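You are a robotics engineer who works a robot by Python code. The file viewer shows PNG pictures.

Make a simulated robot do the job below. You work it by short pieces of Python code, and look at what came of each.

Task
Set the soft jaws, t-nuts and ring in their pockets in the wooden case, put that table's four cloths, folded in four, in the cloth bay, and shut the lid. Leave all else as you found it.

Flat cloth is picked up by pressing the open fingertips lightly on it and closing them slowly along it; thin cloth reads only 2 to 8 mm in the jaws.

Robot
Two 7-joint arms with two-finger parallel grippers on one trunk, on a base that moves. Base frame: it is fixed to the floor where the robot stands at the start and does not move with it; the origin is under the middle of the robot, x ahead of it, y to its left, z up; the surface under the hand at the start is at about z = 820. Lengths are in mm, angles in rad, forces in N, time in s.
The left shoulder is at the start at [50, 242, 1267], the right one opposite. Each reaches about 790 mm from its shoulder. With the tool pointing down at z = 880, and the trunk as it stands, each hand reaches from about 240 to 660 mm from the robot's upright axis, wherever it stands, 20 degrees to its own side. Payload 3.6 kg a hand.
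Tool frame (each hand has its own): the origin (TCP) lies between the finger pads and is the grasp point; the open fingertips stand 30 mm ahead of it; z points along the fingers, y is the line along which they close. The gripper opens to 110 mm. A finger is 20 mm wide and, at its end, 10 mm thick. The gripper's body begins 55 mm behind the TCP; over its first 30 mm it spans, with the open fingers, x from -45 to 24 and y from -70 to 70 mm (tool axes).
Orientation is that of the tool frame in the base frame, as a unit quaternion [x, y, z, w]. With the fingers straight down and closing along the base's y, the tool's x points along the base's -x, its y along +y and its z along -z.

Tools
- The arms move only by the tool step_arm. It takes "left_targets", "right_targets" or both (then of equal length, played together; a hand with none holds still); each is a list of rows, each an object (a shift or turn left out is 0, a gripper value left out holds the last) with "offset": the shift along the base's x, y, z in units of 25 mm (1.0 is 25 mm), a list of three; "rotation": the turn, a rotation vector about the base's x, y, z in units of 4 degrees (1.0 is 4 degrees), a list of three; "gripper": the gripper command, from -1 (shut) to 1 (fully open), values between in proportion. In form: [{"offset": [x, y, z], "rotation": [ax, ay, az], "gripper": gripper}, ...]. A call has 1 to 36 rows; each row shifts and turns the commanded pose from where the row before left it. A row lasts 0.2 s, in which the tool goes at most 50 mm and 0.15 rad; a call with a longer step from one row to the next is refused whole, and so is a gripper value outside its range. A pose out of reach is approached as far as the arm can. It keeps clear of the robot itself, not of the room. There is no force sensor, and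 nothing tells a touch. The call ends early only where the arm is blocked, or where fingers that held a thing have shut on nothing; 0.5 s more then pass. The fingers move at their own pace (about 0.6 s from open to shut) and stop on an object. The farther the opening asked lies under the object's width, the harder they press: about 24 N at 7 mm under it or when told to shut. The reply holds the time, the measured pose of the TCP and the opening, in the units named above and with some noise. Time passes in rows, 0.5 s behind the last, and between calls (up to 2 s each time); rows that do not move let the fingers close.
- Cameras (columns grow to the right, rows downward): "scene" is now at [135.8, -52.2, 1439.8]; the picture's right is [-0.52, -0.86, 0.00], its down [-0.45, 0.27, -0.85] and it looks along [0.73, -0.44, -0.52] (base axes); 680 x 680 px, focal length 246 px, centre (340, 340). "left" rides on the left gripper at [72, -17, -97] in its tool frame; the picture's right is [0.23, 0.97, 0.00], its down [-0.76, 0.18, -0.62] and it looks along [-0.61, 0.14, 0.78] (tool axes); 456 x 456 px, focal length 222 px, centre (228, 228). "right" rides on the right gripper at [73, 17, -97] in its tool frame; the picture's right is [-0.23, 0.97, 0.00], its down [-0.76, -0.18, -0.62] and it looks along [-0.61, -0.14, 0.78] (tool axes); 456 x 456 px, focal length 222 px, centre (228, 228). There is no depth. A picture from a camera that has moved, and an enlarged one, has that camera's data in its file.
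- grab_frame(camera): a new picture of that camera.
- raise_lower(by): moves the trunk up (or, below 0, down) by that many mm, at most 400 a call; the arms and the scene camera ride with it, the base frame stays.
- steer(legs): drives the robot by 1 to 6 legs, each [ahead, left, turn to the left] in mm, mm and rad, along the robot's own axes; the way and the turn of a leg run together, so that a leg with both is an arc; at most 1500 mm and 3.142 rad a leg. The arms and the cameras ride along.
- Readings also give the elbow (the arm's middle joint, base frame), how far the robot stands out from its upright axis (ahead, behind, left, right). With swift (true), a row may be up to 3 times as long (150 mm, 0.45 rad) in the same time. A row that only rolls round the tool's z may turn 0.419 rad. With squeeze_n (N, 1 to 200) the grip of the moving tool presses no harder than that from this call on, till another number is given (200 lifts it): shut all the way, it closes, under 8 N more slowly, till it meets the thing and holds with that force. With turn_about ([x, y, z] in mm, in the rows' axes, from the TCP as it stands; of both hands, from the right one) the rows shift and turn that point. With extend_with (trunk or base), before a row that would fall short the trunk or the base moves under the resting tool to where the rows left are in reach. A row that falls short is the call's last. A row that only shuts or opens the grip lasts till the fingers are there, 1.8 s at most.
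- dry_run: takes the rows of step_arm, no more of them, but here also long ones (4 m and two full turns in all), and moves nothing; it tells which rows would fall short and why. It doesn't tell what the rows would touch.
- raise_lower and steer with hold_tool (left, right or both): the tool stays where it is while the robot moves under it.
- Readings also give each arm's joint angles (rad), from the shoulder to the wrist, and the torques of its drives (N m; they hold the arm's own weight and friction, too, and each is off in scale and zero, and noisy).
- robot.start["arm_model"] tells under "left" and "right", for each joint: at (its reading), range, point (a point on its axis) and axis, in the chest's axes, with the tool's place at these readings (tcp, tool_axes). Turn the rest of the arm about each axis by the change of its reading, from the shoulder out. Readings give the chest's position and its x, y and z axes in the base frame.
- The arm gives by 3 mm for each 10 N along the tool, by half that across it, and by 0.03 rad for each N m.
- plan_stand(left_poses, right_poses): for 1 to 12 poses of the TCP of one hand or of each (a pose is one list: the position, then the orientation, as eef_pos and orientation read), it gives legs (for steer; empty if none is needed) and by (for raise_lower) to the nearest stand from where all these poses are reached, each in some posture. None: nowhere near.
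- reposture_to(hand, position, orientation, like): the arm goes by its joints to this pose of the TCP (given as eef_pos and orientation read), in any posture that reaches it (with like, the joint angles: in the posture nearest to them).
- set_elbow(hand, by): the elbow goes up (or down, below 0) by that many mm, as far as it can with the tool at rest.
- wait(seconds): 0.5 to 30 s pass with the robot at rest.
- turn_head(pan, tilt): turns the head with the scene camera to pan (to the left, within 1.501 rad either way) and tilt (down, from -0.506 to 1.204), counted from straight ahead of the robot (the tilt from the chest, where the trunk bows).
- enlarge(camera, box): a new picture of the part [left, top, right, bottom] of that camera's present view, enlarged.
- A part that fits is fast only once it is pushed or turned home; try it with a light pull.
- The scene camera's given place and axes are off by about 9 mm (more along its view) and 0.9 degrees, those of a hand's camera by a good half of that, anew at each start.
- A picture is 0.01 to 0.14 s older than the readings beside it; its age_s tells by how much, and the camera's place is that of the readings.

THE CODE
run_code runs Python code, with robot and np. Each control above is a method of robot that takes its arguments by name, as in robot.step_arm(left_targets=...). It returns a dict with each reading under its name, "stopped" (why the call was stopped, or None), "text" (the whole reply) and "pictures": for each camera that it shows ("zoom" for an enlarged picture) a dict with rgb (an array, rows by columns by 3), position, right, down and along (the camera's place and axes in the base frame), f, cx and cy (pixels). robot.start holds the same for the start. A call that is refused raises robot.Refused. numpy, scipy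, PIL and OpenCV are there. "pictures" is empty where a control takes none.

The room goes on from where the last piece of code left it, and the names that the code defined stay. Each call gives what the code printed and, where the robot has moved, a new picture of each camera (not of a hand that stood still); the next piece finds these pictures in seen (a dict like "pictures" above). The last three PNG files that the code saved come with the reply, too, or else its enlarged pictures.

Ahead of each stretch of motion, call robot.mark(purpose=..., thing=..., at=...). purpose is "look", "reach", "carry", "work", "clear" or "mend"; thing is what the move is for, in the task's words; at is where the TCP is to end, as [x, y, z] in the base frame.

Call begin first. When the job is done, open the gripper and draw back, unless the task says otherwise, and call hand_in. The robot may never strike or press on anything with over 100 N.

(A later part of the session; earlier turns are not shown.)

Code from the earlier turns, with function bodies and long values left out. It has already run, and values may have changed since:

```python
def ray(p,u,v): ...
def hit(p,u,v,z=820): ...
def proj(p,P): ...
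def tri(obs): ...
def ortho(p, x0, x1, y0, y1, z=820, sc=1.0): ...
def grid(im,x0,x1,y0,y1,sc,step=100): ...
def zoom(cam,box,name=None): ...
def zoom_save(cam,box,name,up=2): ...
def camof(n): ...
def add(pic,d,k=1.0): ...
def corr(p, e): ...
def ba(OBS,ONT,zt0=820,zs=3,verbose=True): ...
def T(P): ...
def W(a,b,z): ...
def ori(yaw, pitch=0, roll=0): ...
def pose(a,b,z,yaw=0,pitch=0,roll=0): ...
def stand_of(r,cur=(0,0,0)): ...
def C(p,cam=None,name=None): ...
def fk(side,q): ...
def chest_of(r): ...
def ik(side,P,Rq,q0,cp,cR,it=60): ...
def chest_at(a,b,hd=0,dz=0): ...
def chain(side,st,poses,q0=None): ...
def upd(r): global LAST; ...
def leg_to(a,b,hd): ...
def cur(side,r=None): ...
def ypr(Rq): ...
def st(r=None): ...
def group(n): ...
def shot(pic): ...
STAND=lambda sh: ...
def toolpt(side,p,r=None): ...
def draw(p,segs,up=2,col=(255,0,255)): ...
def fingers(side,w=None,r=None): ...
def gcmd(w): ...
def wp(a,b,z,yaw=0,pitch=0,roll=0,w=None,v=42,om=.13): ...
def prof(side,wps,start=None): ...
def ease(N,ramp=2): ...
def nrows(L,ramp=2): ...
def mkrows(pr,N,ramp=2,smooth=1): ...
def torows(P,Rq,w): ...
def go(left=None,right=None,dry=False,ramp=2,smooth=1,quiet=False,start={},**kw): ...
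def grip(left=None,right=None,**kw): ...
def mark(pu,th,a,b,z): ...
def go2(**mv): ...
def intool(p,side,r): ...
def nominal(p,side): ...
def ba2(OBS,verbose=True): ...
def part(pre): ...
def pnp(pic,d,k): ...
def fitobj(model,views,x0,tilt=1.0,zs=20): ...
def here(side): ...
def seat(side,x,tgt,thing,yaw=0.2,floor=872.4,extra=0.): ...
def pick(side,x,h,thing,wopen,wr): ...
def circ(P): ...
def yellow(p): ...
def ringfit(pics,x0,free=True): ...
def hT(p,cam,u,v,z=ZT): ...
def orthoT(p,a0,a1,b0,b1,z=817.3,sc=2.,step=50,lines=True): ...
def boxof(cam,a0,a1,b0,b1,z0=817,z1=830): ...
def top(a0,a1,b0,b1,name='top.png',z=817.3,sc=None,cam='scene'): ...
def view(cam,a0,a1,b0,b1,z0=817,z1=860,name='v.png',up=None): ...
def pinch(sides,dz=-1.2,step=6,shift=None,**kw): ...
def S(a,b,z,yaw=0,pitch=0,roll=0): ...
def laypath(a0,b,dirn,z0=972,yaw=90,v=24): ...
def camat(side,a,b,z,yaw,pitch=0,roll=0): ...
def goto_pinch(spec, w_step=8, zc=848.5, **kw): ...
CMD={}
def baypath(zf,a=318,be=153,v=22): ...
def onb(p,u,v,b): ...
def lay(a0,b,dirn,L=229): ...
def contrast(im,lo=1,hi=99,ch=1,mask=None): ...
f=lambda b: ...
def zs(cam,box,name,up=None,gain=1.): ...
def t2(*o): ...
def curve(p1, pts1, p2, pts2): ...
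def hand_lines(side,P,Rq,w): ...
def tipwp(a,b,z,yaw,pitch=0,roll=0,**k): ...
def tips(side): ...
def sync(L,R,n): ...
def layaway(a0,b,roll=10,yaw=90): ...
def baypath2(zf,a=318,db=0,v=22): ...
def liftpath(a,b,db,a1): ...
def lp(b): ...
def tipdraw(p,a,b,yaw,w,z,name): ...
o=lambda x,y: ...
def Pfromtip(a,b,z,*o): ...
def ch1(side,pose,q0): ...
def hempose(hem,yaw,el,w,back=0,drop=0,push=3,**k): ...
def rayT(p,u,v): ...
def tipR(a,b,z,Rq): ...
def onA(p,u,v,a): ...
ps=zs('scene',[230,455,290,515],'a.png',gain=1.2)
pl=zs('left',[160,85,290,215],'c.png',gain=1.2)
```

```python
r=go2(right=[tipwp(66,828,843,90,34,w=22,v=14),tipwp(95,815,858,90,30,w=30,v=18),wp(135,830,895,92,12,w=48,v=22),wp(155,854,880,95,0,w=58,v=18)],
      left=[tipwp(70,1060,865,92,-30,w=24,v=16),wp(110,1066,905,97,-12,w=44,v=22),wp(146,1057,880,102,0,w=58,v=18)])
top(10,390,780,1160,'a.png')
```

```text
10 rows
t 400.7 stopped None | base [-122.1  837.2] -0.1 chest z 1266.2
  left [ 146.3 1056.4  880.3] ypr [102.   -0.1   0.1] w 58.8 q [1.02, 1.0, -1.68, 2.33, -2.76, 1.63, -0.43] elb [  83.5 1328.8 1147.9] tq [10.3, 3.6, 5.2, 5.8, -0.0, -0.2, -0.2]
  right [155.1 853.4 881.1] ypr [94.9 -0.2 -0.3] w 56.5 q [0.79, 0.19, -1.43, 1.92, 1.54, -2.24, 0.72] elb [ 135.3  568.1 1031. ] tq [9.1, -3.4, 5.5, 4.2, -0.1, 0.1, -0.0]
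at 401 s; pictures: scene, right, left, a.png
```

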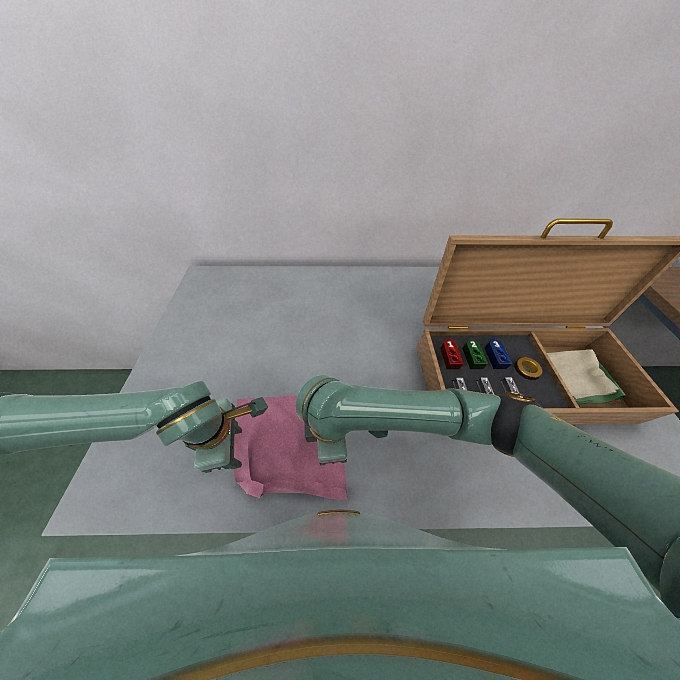

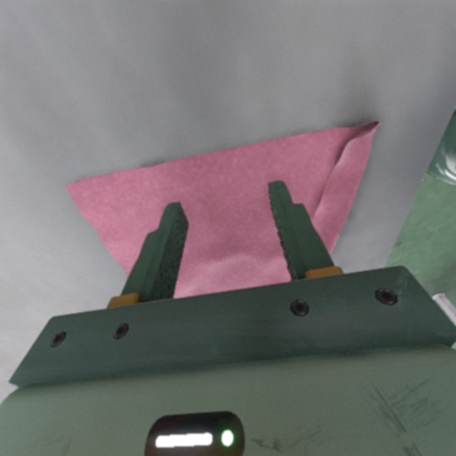

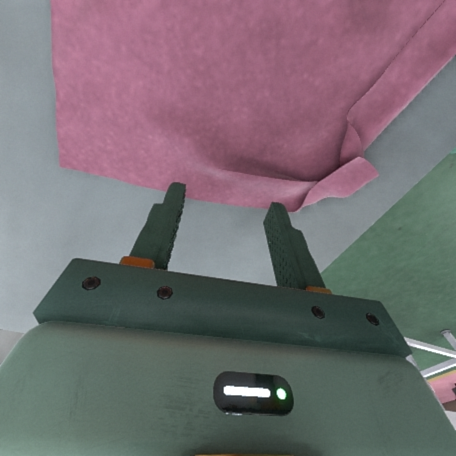

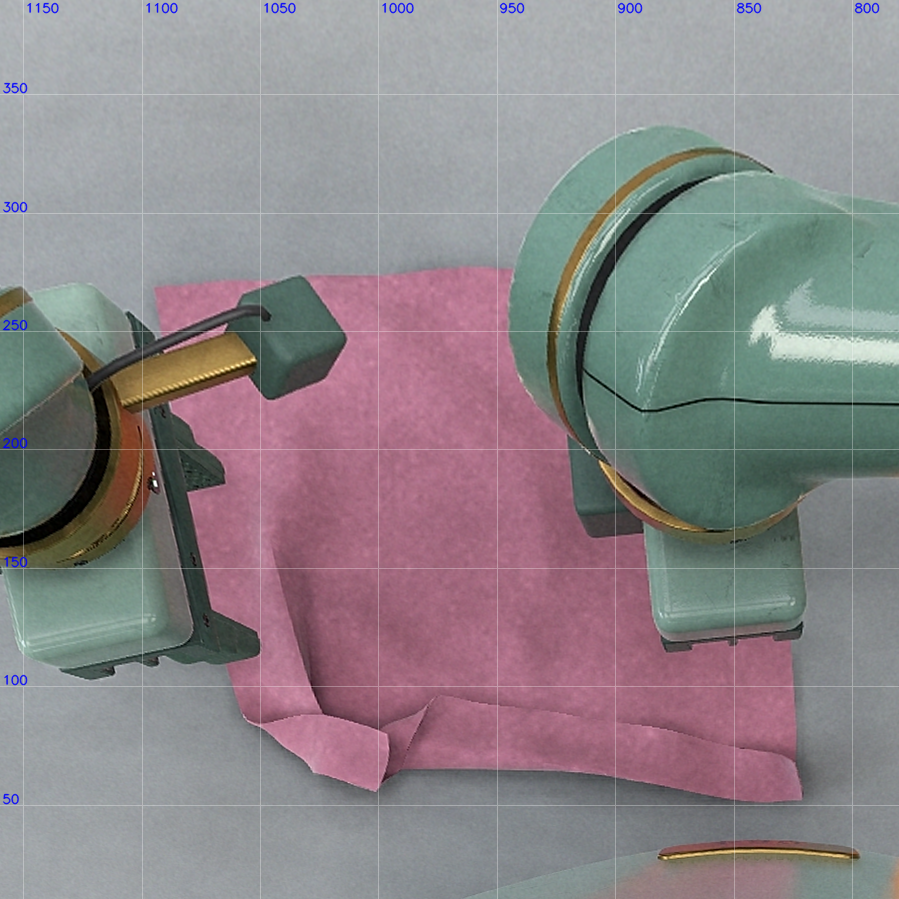

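```python
pl=zs('left',[130,90,350,310],'a.png')
tipdraw(pl,144,1059,102,58,822,'a.png')
print('C',hT(seen['left'],'left',60,166,821),'D',hT(seen['right'],'right',65,186,821),'Bfold',hT(seen['right'],'right',380,121,823))
```

```text
C [ 266.7 1094.2] D [279.6 838.2] Bfold [ 52.6 821.9]
at 401 s; pictures: a.png
```

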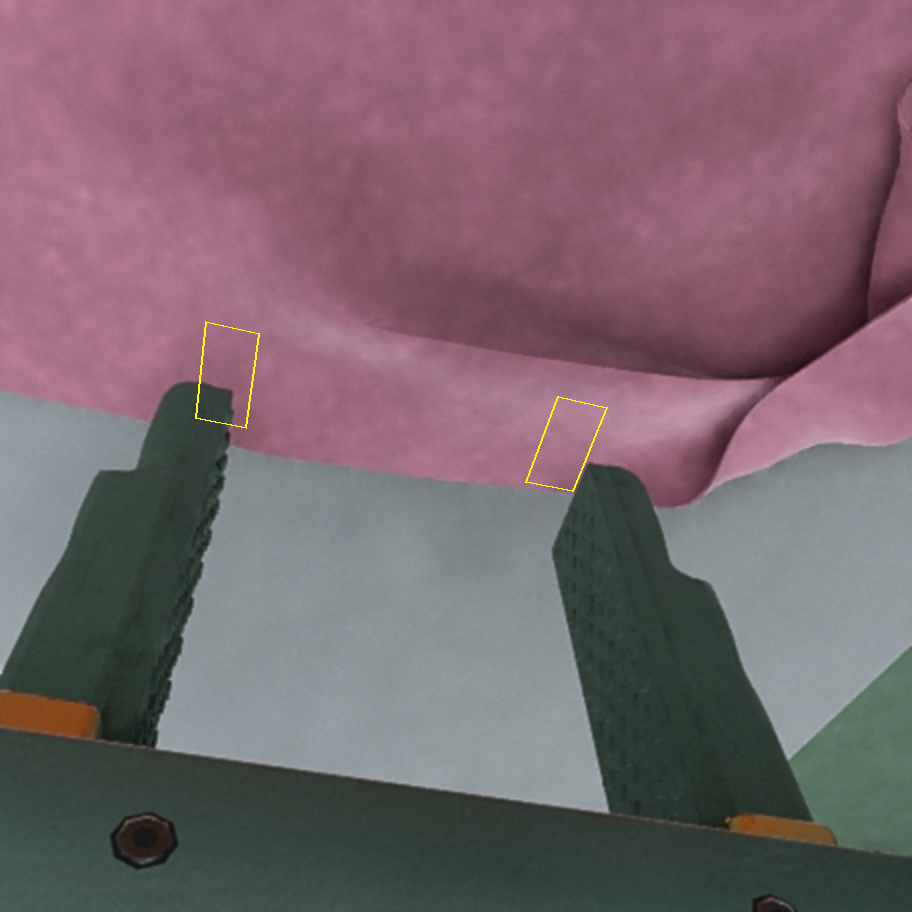

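```python
mark('work','pink cloth',154,852,847.5)
r=goto_pinch(dict(right=(154,852,95),left=(143.5,1056,102)),w_step=6,zc=847.5)
top(10,390,780,1160,'a.png')
pl=zs('left',[150,110,330,290],'b.png');pr=zs('right',[140,110,320,290],'c.png')
```

```text
t 409.9 stopped None | base [-122.   837.2] -0.1 chest z 1266.3
  left [ 143.3 1055.6  851.3] ypr [101.9  -0.1  -0.2] w 3.5 q [0.96, 0.97, -1.7, 2.26, -2.81, 1.57, -0.41] elb [  80.1 1323.3 1134. ] tq [7.4, 3.6, 2.0, 3.2, -0.1, -0.2, -0.3]
  right [153.7 853.  849.7] ypr [95.4  0.1  0.1] w 2.2 q [0.73, 0.19, -1.43, 1.85, 1.42, -2.14, 0.59] elb [ 119.4  567.2 1018. ] tq [7.4, -2.6, 3.1, 2.2, -0.1, 0.1, 0.0]
at 410 s; pictures: scene, right, left, a.png, b.png, c.png
```

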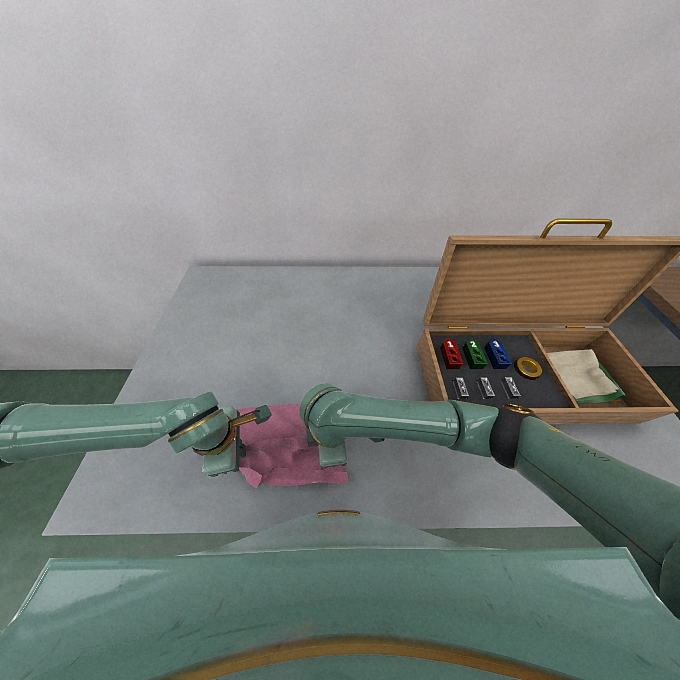

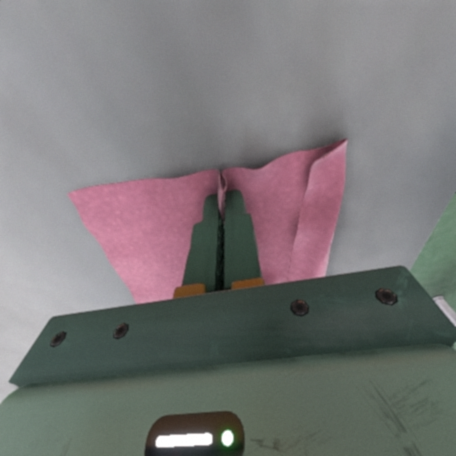

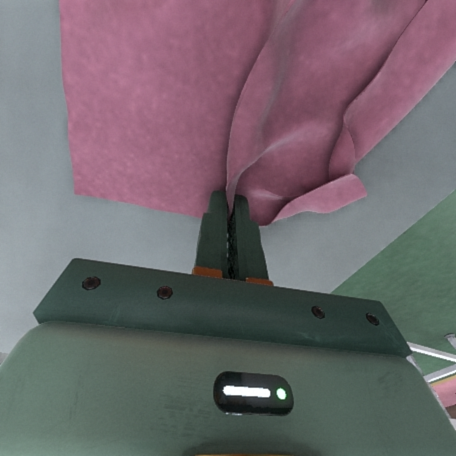

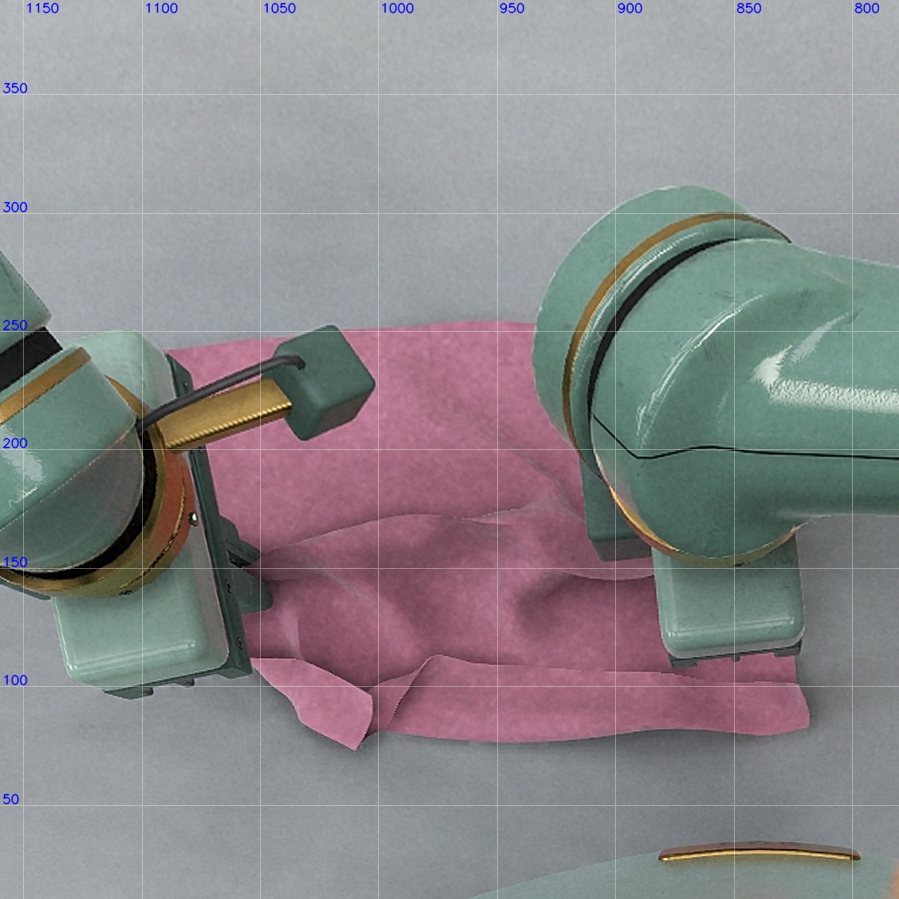

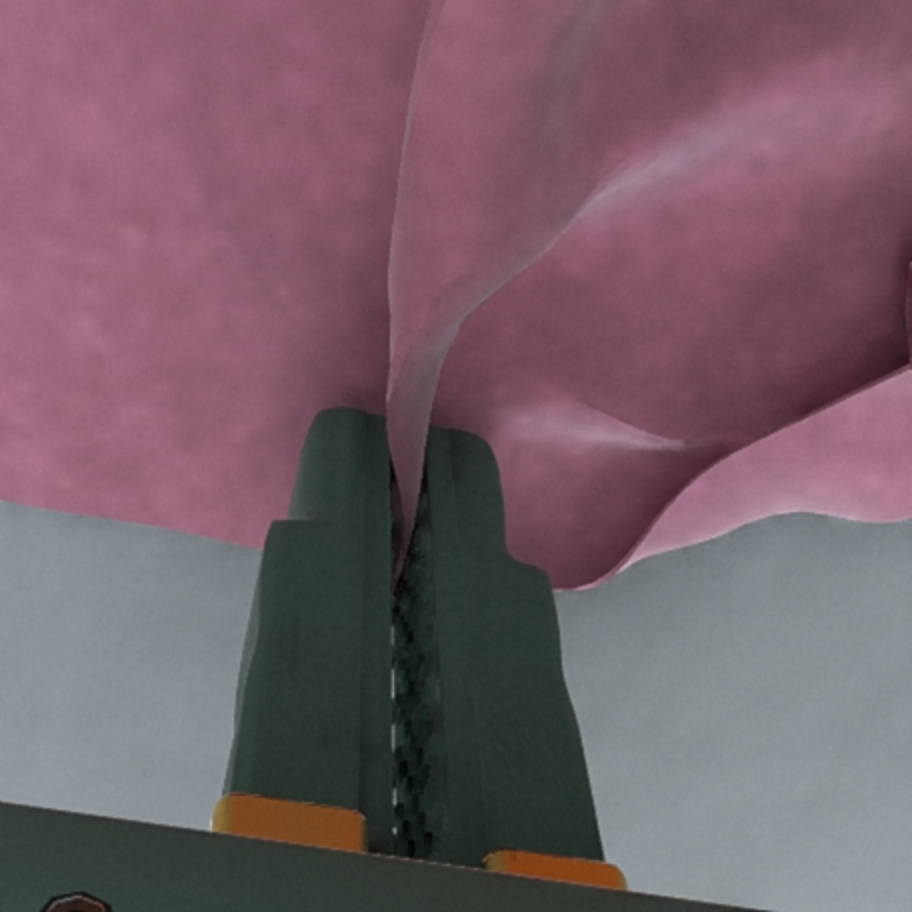

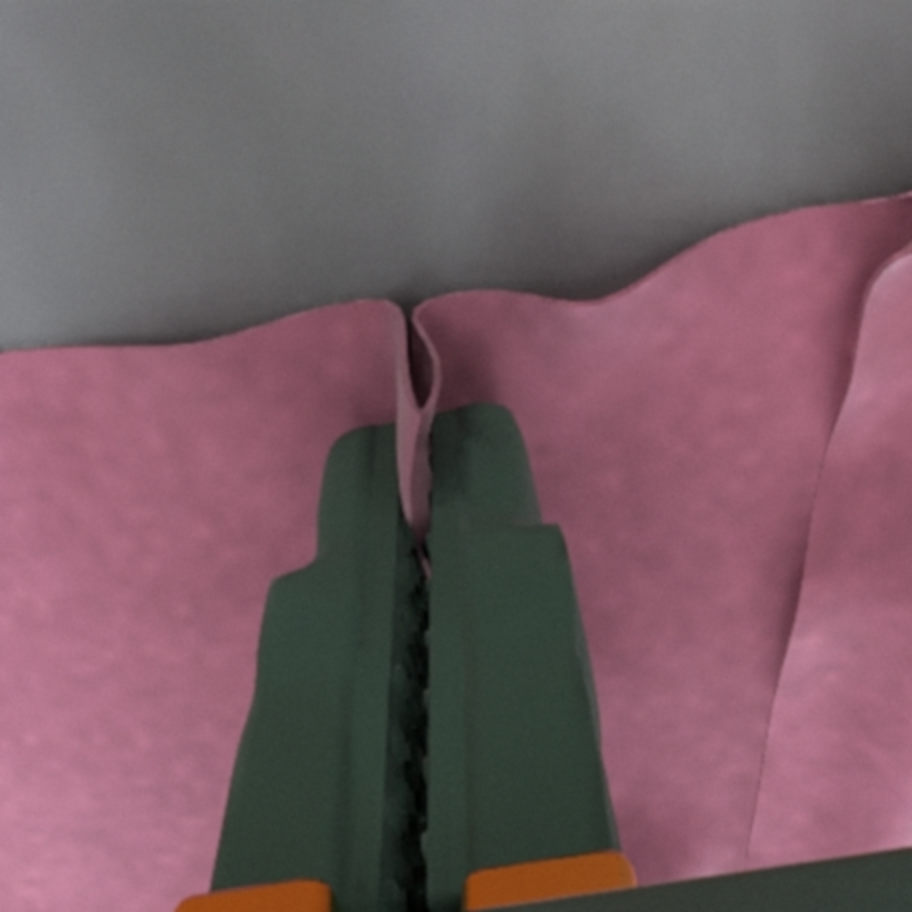

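```python
mark('work','pink cloth',330,848,1005)
mv=sync([wp(146,1057,885,99),wp(160,1059,940,94),wp(195,1059,990,90),wp(260,1059,1005,90),wp(330,1059,1005,90)],
        [wp(155,851,885,93),wp(163,849,940,91),wp(195,848,990,90),wp(260,848,1005,90),wp(330,848,1005,90)],[2.2,2.6,2.4,2.2,2.4])
r=go2(start=CMD,**mv)
```

```text
14 rows
t 413.2 stopped None | base [-122.   837.2] -0.1 chest z 1266.6
  left [ 330.3 1059.8 1004.5] ypr [90.1 -0.1 -0.2] w 2.2 q [1.45, 0.83, -1.53, 1.86, -2.31, 1.82, -1.11] elb [ 156.6 1291.4 1219. ] tq [17.2, 0.8, 8.4, 2.7, -0.1, -0.2, -0.2]
  right [ 330.2  847.9 1004.3] ypr [90.1  0.1  0.3] w 2.2 q [1.15, 0.09, -1.13, 1.51, 1.92, -2.39, 0.55] elb [ 208.7  594.9 1123.9] tq [15.1, -3.3, 6.5, 3.3, -0.0, 0.1, 0.0]
at 414 s; pictures: scene, right, left
```

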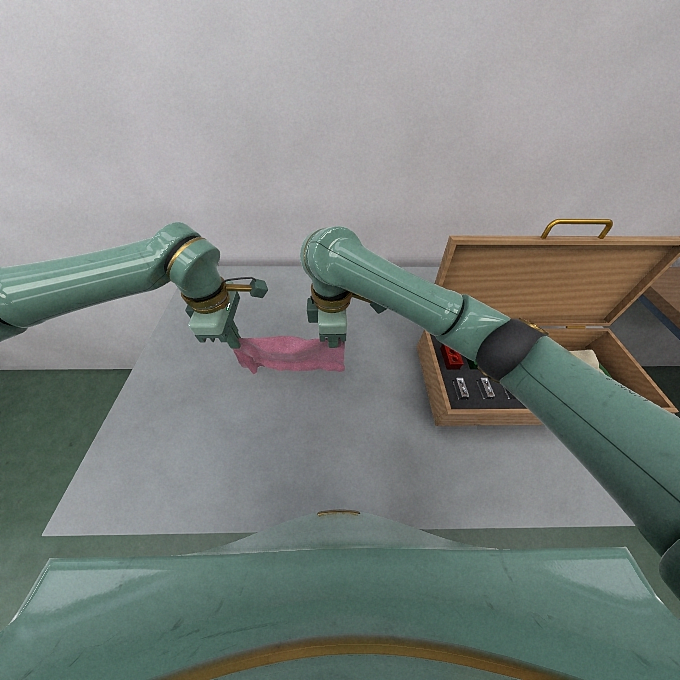

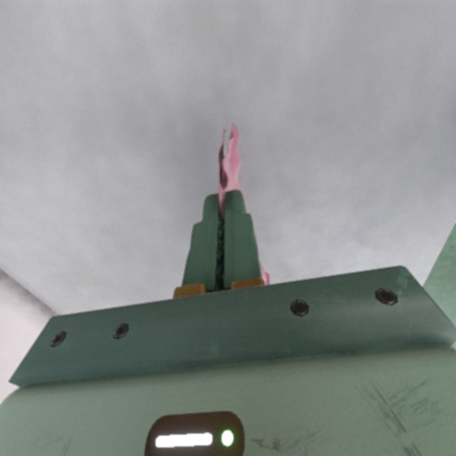

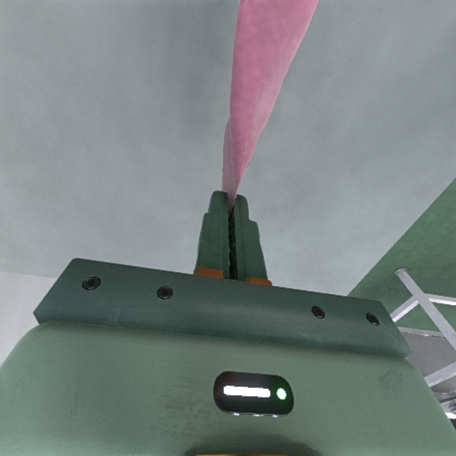

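```python
ps=view('scene',300,350,810,1100,830,1000,'a.png',up=2)
zs('right',[150,80,310,240],'c.png');
```

```text
at 415 s; pictures: a.png, c.png
```

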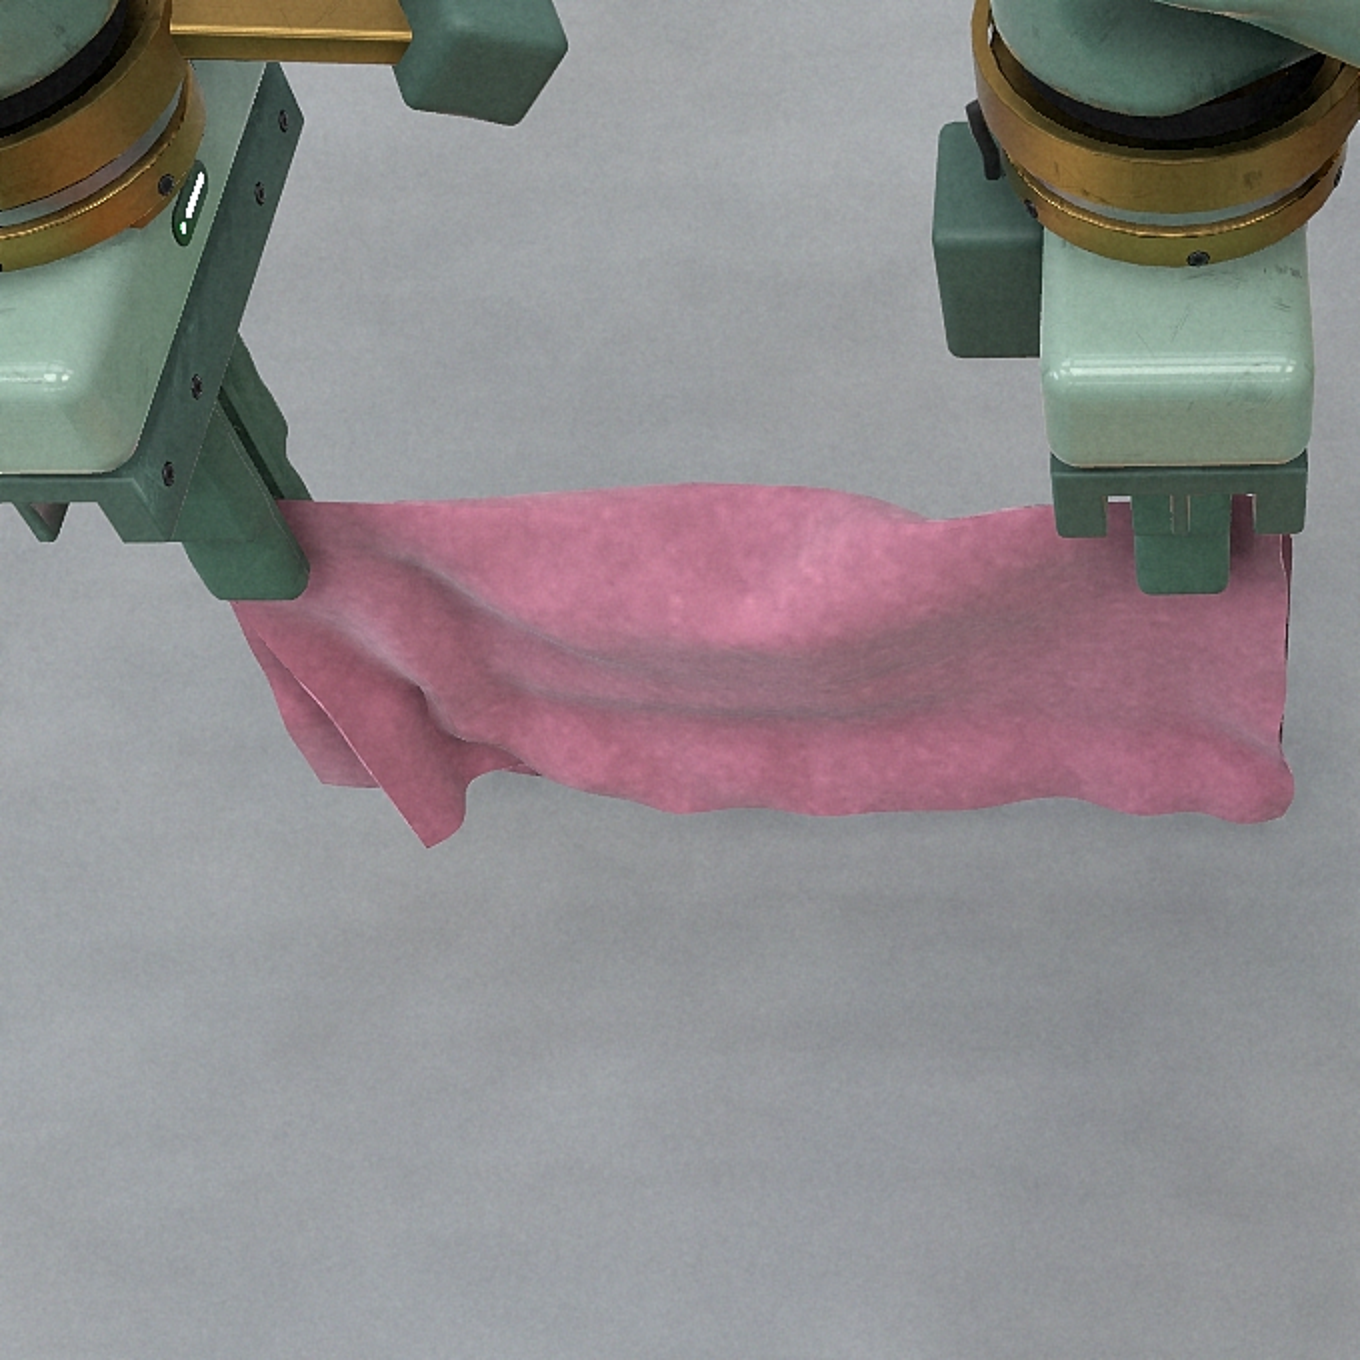

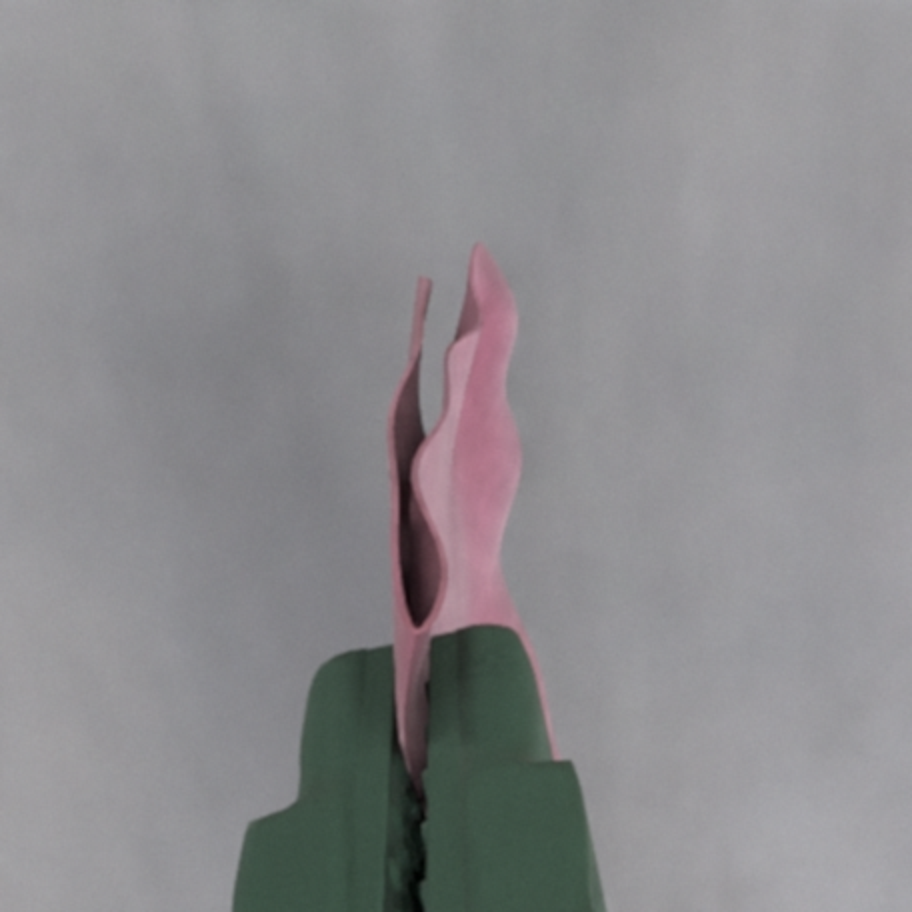

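```python
for px,a in [((428,847),322),((428,847),335),((322,783),332),((1270,822),322),((830,815),318),((690,812),318),((500,768),335),((465,790),322),((1290,770),322)]:
    print(px,onA(ps,*px,a))
pr=zs('right',[150,80,310,240],'c.png')
print(t2((ps,1278,820),(pr,478,243)))
zs('scene',[228,340,283,385],'a.png',gain=1.2);
```

```text
(428, 847) [ 322. 1057.  848.]
(428, 847) [ 335. 1066.  823.]
(322, 783) [ 332. 1082.  865.]
(1270, 822) [322. 828. 859.]
(830, 815) [318. 944. 872.]
(690, 812) [318. 980. 874.]
(500, 768) [ 335. 1034.  868.]
(465, 790) [ 322. 1038.  879.]
(1290, 770) [322. 823. 887.]
(array([317.3, 825.2, 868. ]), array([1.2, 1.2]))
at 415 s; pictures: c.png, a.png
```

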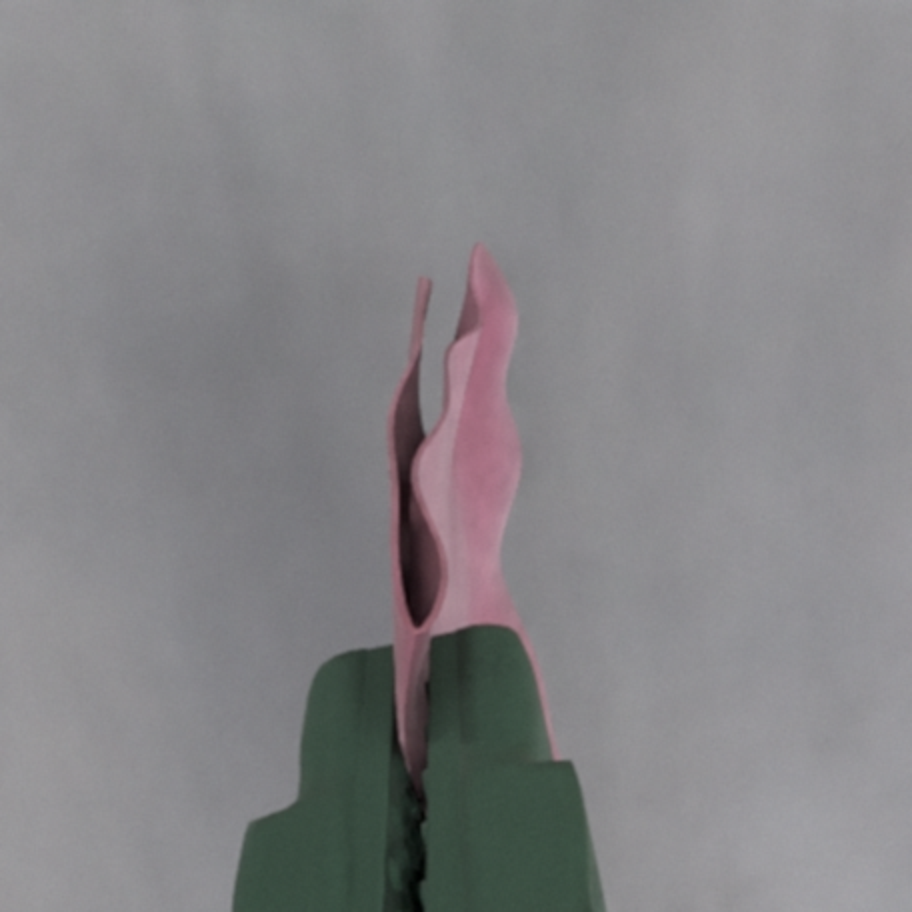

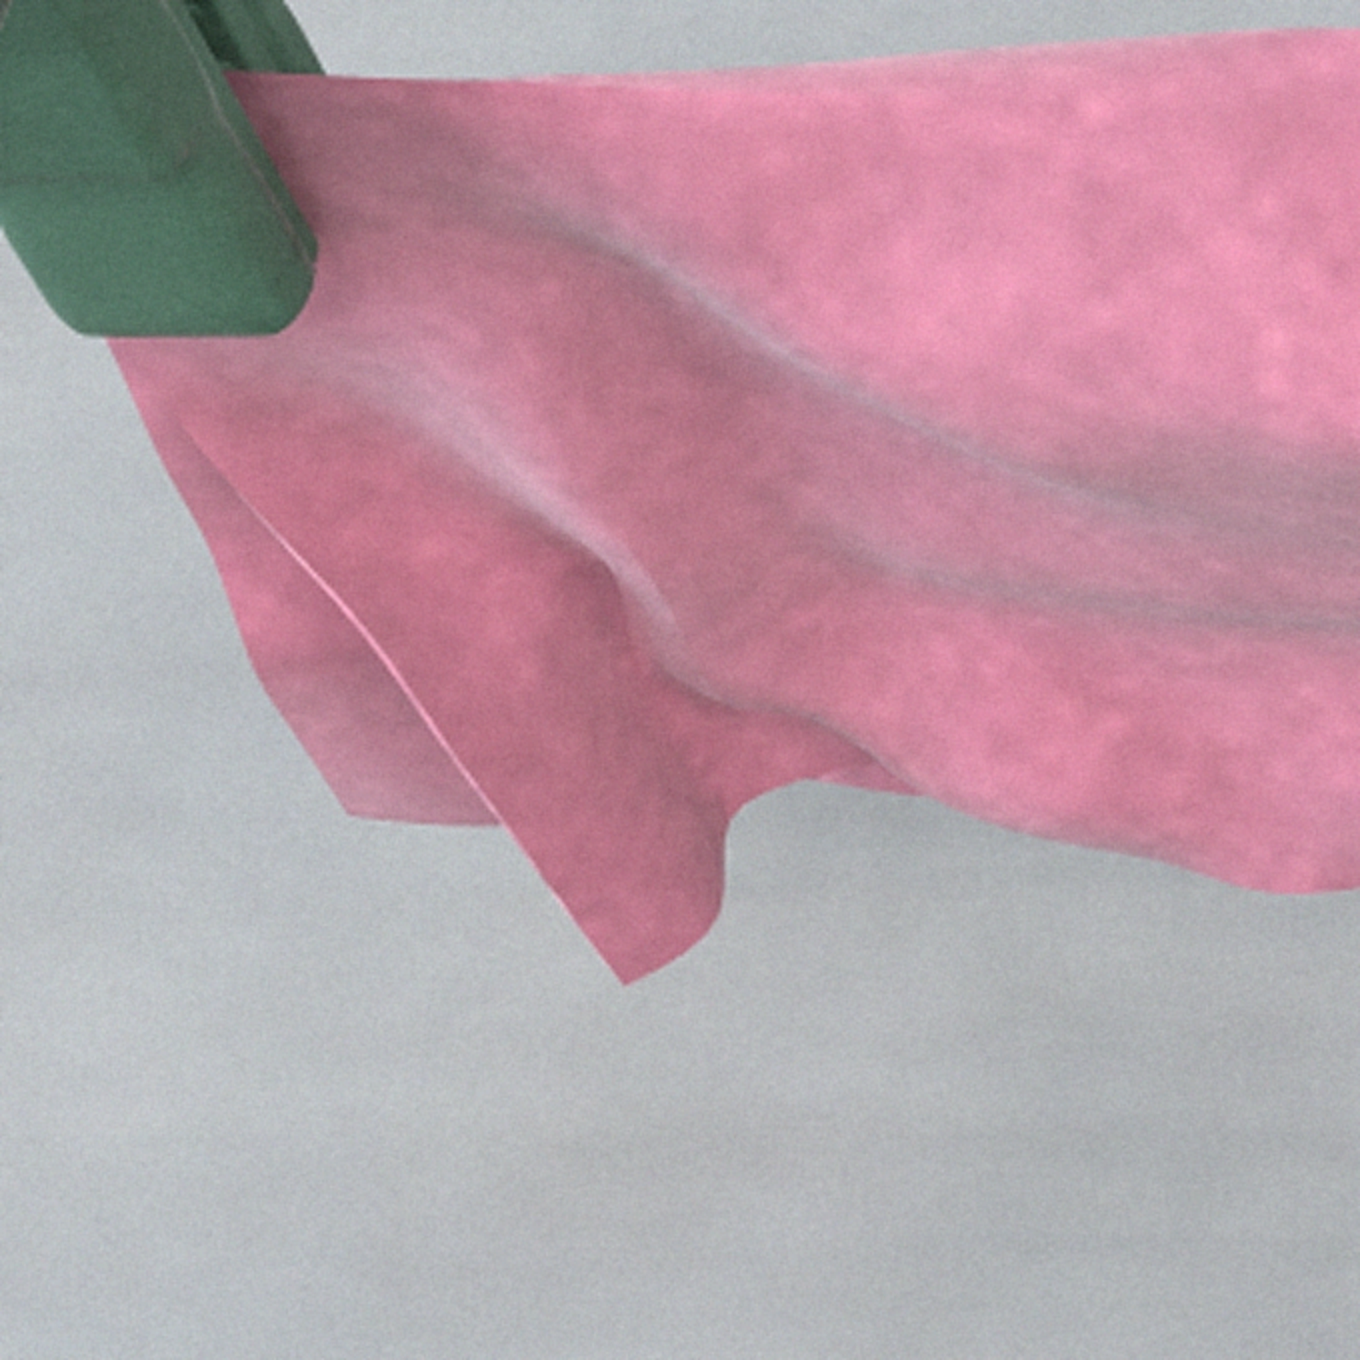

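```python
mark('work','pink cloth',358,848,861)
r=go2(right=[wp(182,848,992,90,v=32)],left=[wp(182,1059,992,90,v=32)])
if r is not None: r=go2(right=layaway(180,848),left=layaway(180,1059))
top(190,420,780,1130,'a.png')
```

```text
7 rows
t 416.6 stopped None | base [-122.   837.2] -0.1 chest z 1266.3
  left [ 181.5 1058.8  992.4] ypr [90.1 -0.1  0.1] w 2.2 q [1.34, 1.04, -1.56, 2.43, -2.46, 1.83, -0.76] elb [ 101.7 1336.7 1208.2] tq [12.6, 1.5, 6.3, 3.0, 0.1, -0.1, -0.3]
  right [181.2 848.5 992.2] ypr [90.1  0.1 -0.1] w 2.2 q [1.14, 0.19, -1.39, 2.04, 2.0, -2.35, 1.04] elb [ 202.9  567.5 1115. ] tq [11.9, -3.2, 6.8, 2.1, 0.1, 0.0, -0.0]
13 rows
t 420.3 stopped None | base [-122.1  837.2] -0.1 chest z 1266.1
  left [ 357.7 1059.2  860.3] ypr [89.9  0.4  9.9] w 2.2 q [1.24, 0.59, -1.6, 1.32, -2.22, 1.63, -1.3] elb [ 181.6 1229.4 1151. ] tq [19.5, 2.0, 7.6, 2.8, 0.3, -0.1, -0.2]
  right [358.2 847.8 860.2] ypr [90.1  0.  10. ] w 2.2 q [0.99, -0.1, -1.05, 0.88, 1.51, -2.0, -0.09] elb [ 180.1  652.2 1084.9] tq [15.2, -4.3, 4.3, 4.0, 0.2, 0.1, 0.0]
at 420 s; pictures: scene, right, left, a.png
```

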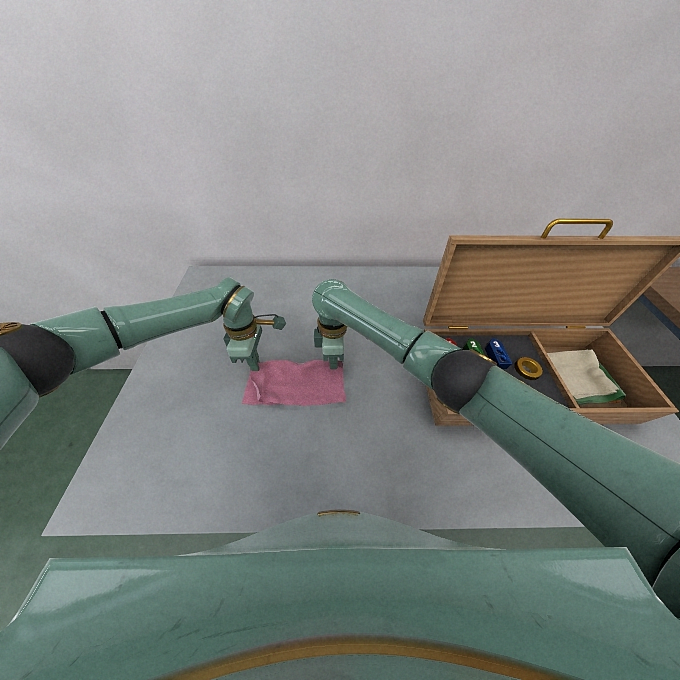

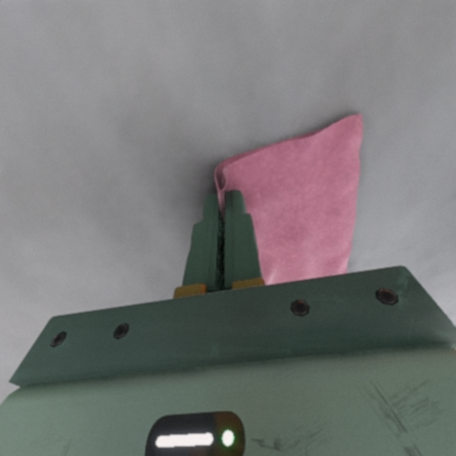

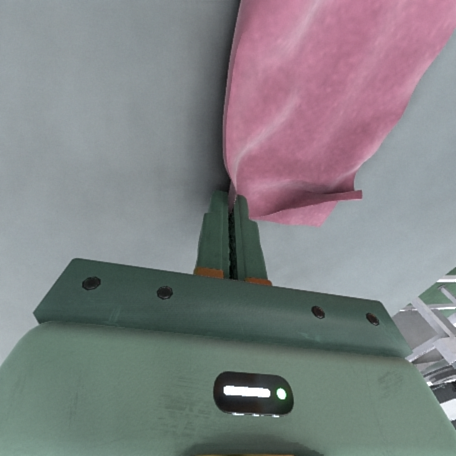

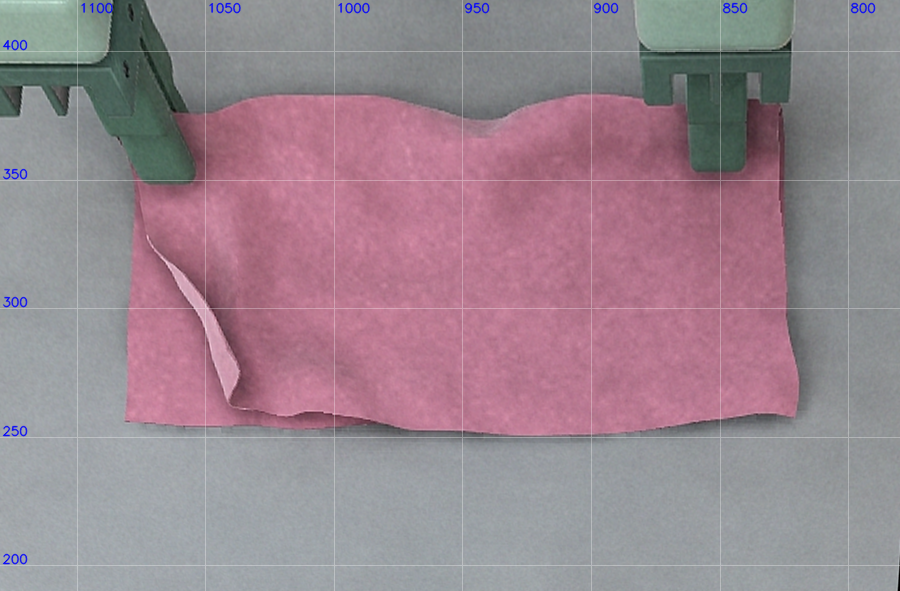

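```python
ps=zs('scene',[235,365,285,415],'a.png',gain=1.2)
pl=zs('left',[240,130,380,270],'c.png',gain=1.2)
```

```text
at 420 s; pictures: a.png, c.png
```

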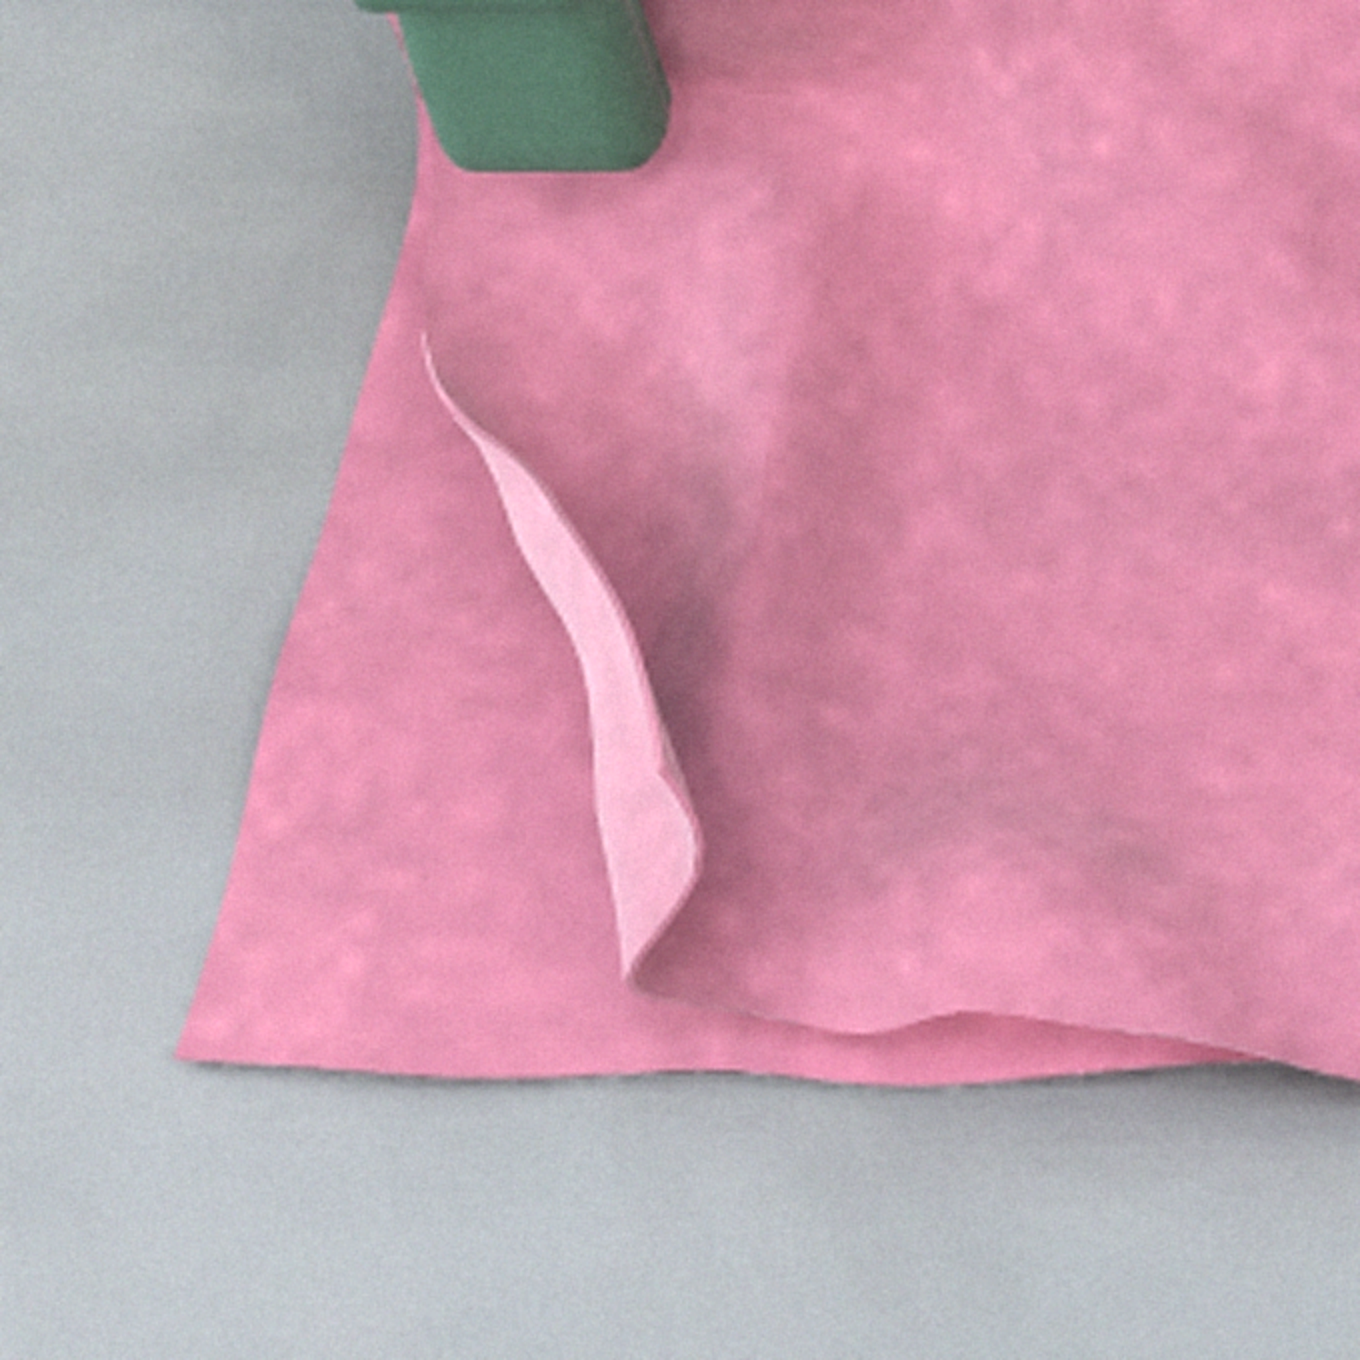

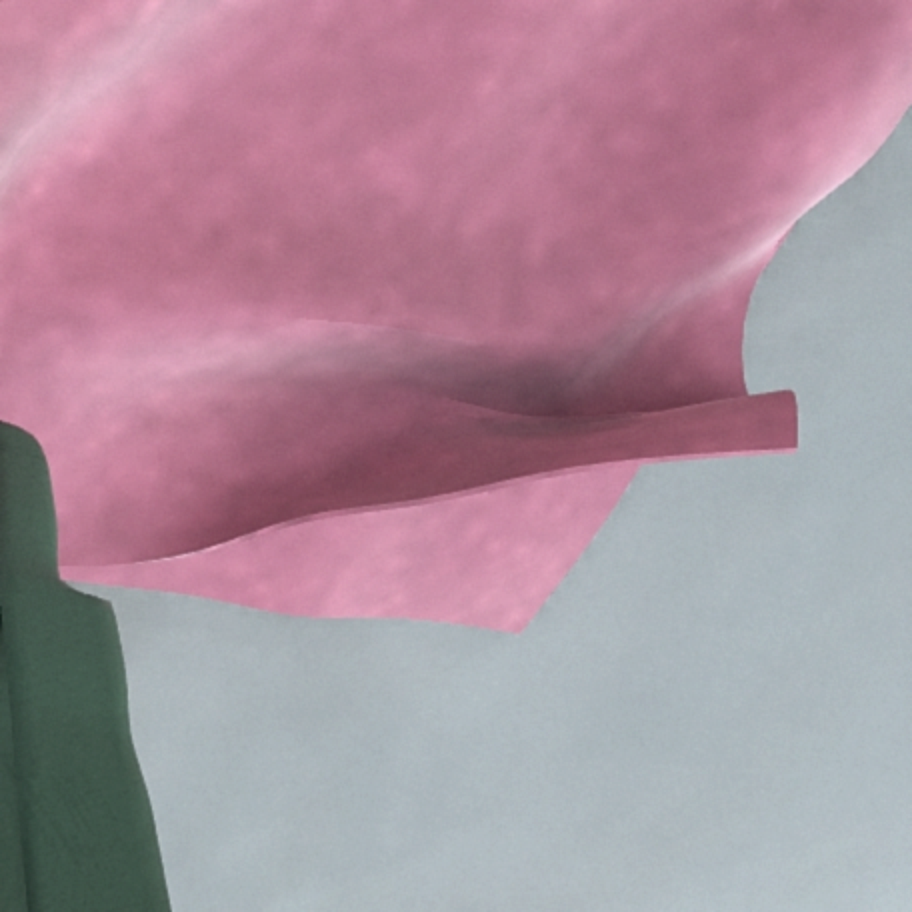

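```python
print('A',t2((ps,660,770),(pl,797,449)))
mark('work','pink cloth',279,1060,850)
grip(left=24)
r=go2(left=[wp(358,1059,890,90,0,5,w=24,v=18),wp(335,1025,890,102,0,0,w=22,v=22),wp(303,1003,872,114,w=20,v=20),wp(299,1012,858,115,w=20,v=12),wp(279,1058,855,115,w=20,v=11),wp(278,1060,850,115,w=20,v=4)],quiet=True)
mark('clear','pink cloth',290,1200,950)
r=go2(left=[wp(277,1064,875,115,w=20,v=14),wp(285,1120,925,105,w=24,v=30),wp(290,1200,950,95,w=30,v=32)])
top(190,420,780,1130,'a.png')
```

```text
A (array([ 268.9, 1030.8,  852.3]), array([0.3, 0.3]))
grip 24.2 2.2 None
9 rows
t 426.7 stopped None | base [-122.   837.2] -0.1 chest z 1266.1
  left [ 290.5 1200.4  948.7] ypr [94.8  0.   0.4] w 29.0 q [1.3, 1.2, -1.54, 1.88, -2.26, 1.58, -1.24] elb [  62.4 1360.3 1216. ] tq [13.9, 2.6, 8.0, 2.6, -0.0, -0.0, -0.2]
  right [358.2 848.1 860.4] ypr [90.1  0.  10. ] w 2.2 q [0.99, -0.09, -1.05, 0.88, 1.51, -2.0, -0.09] elb [ 180.1  652.2 1084.9] tq [15.2, -4.5, 3.8, 3.8, 0.1, -0.0, 0.0]
at 427 s; pictures: scene, left, a.png
```

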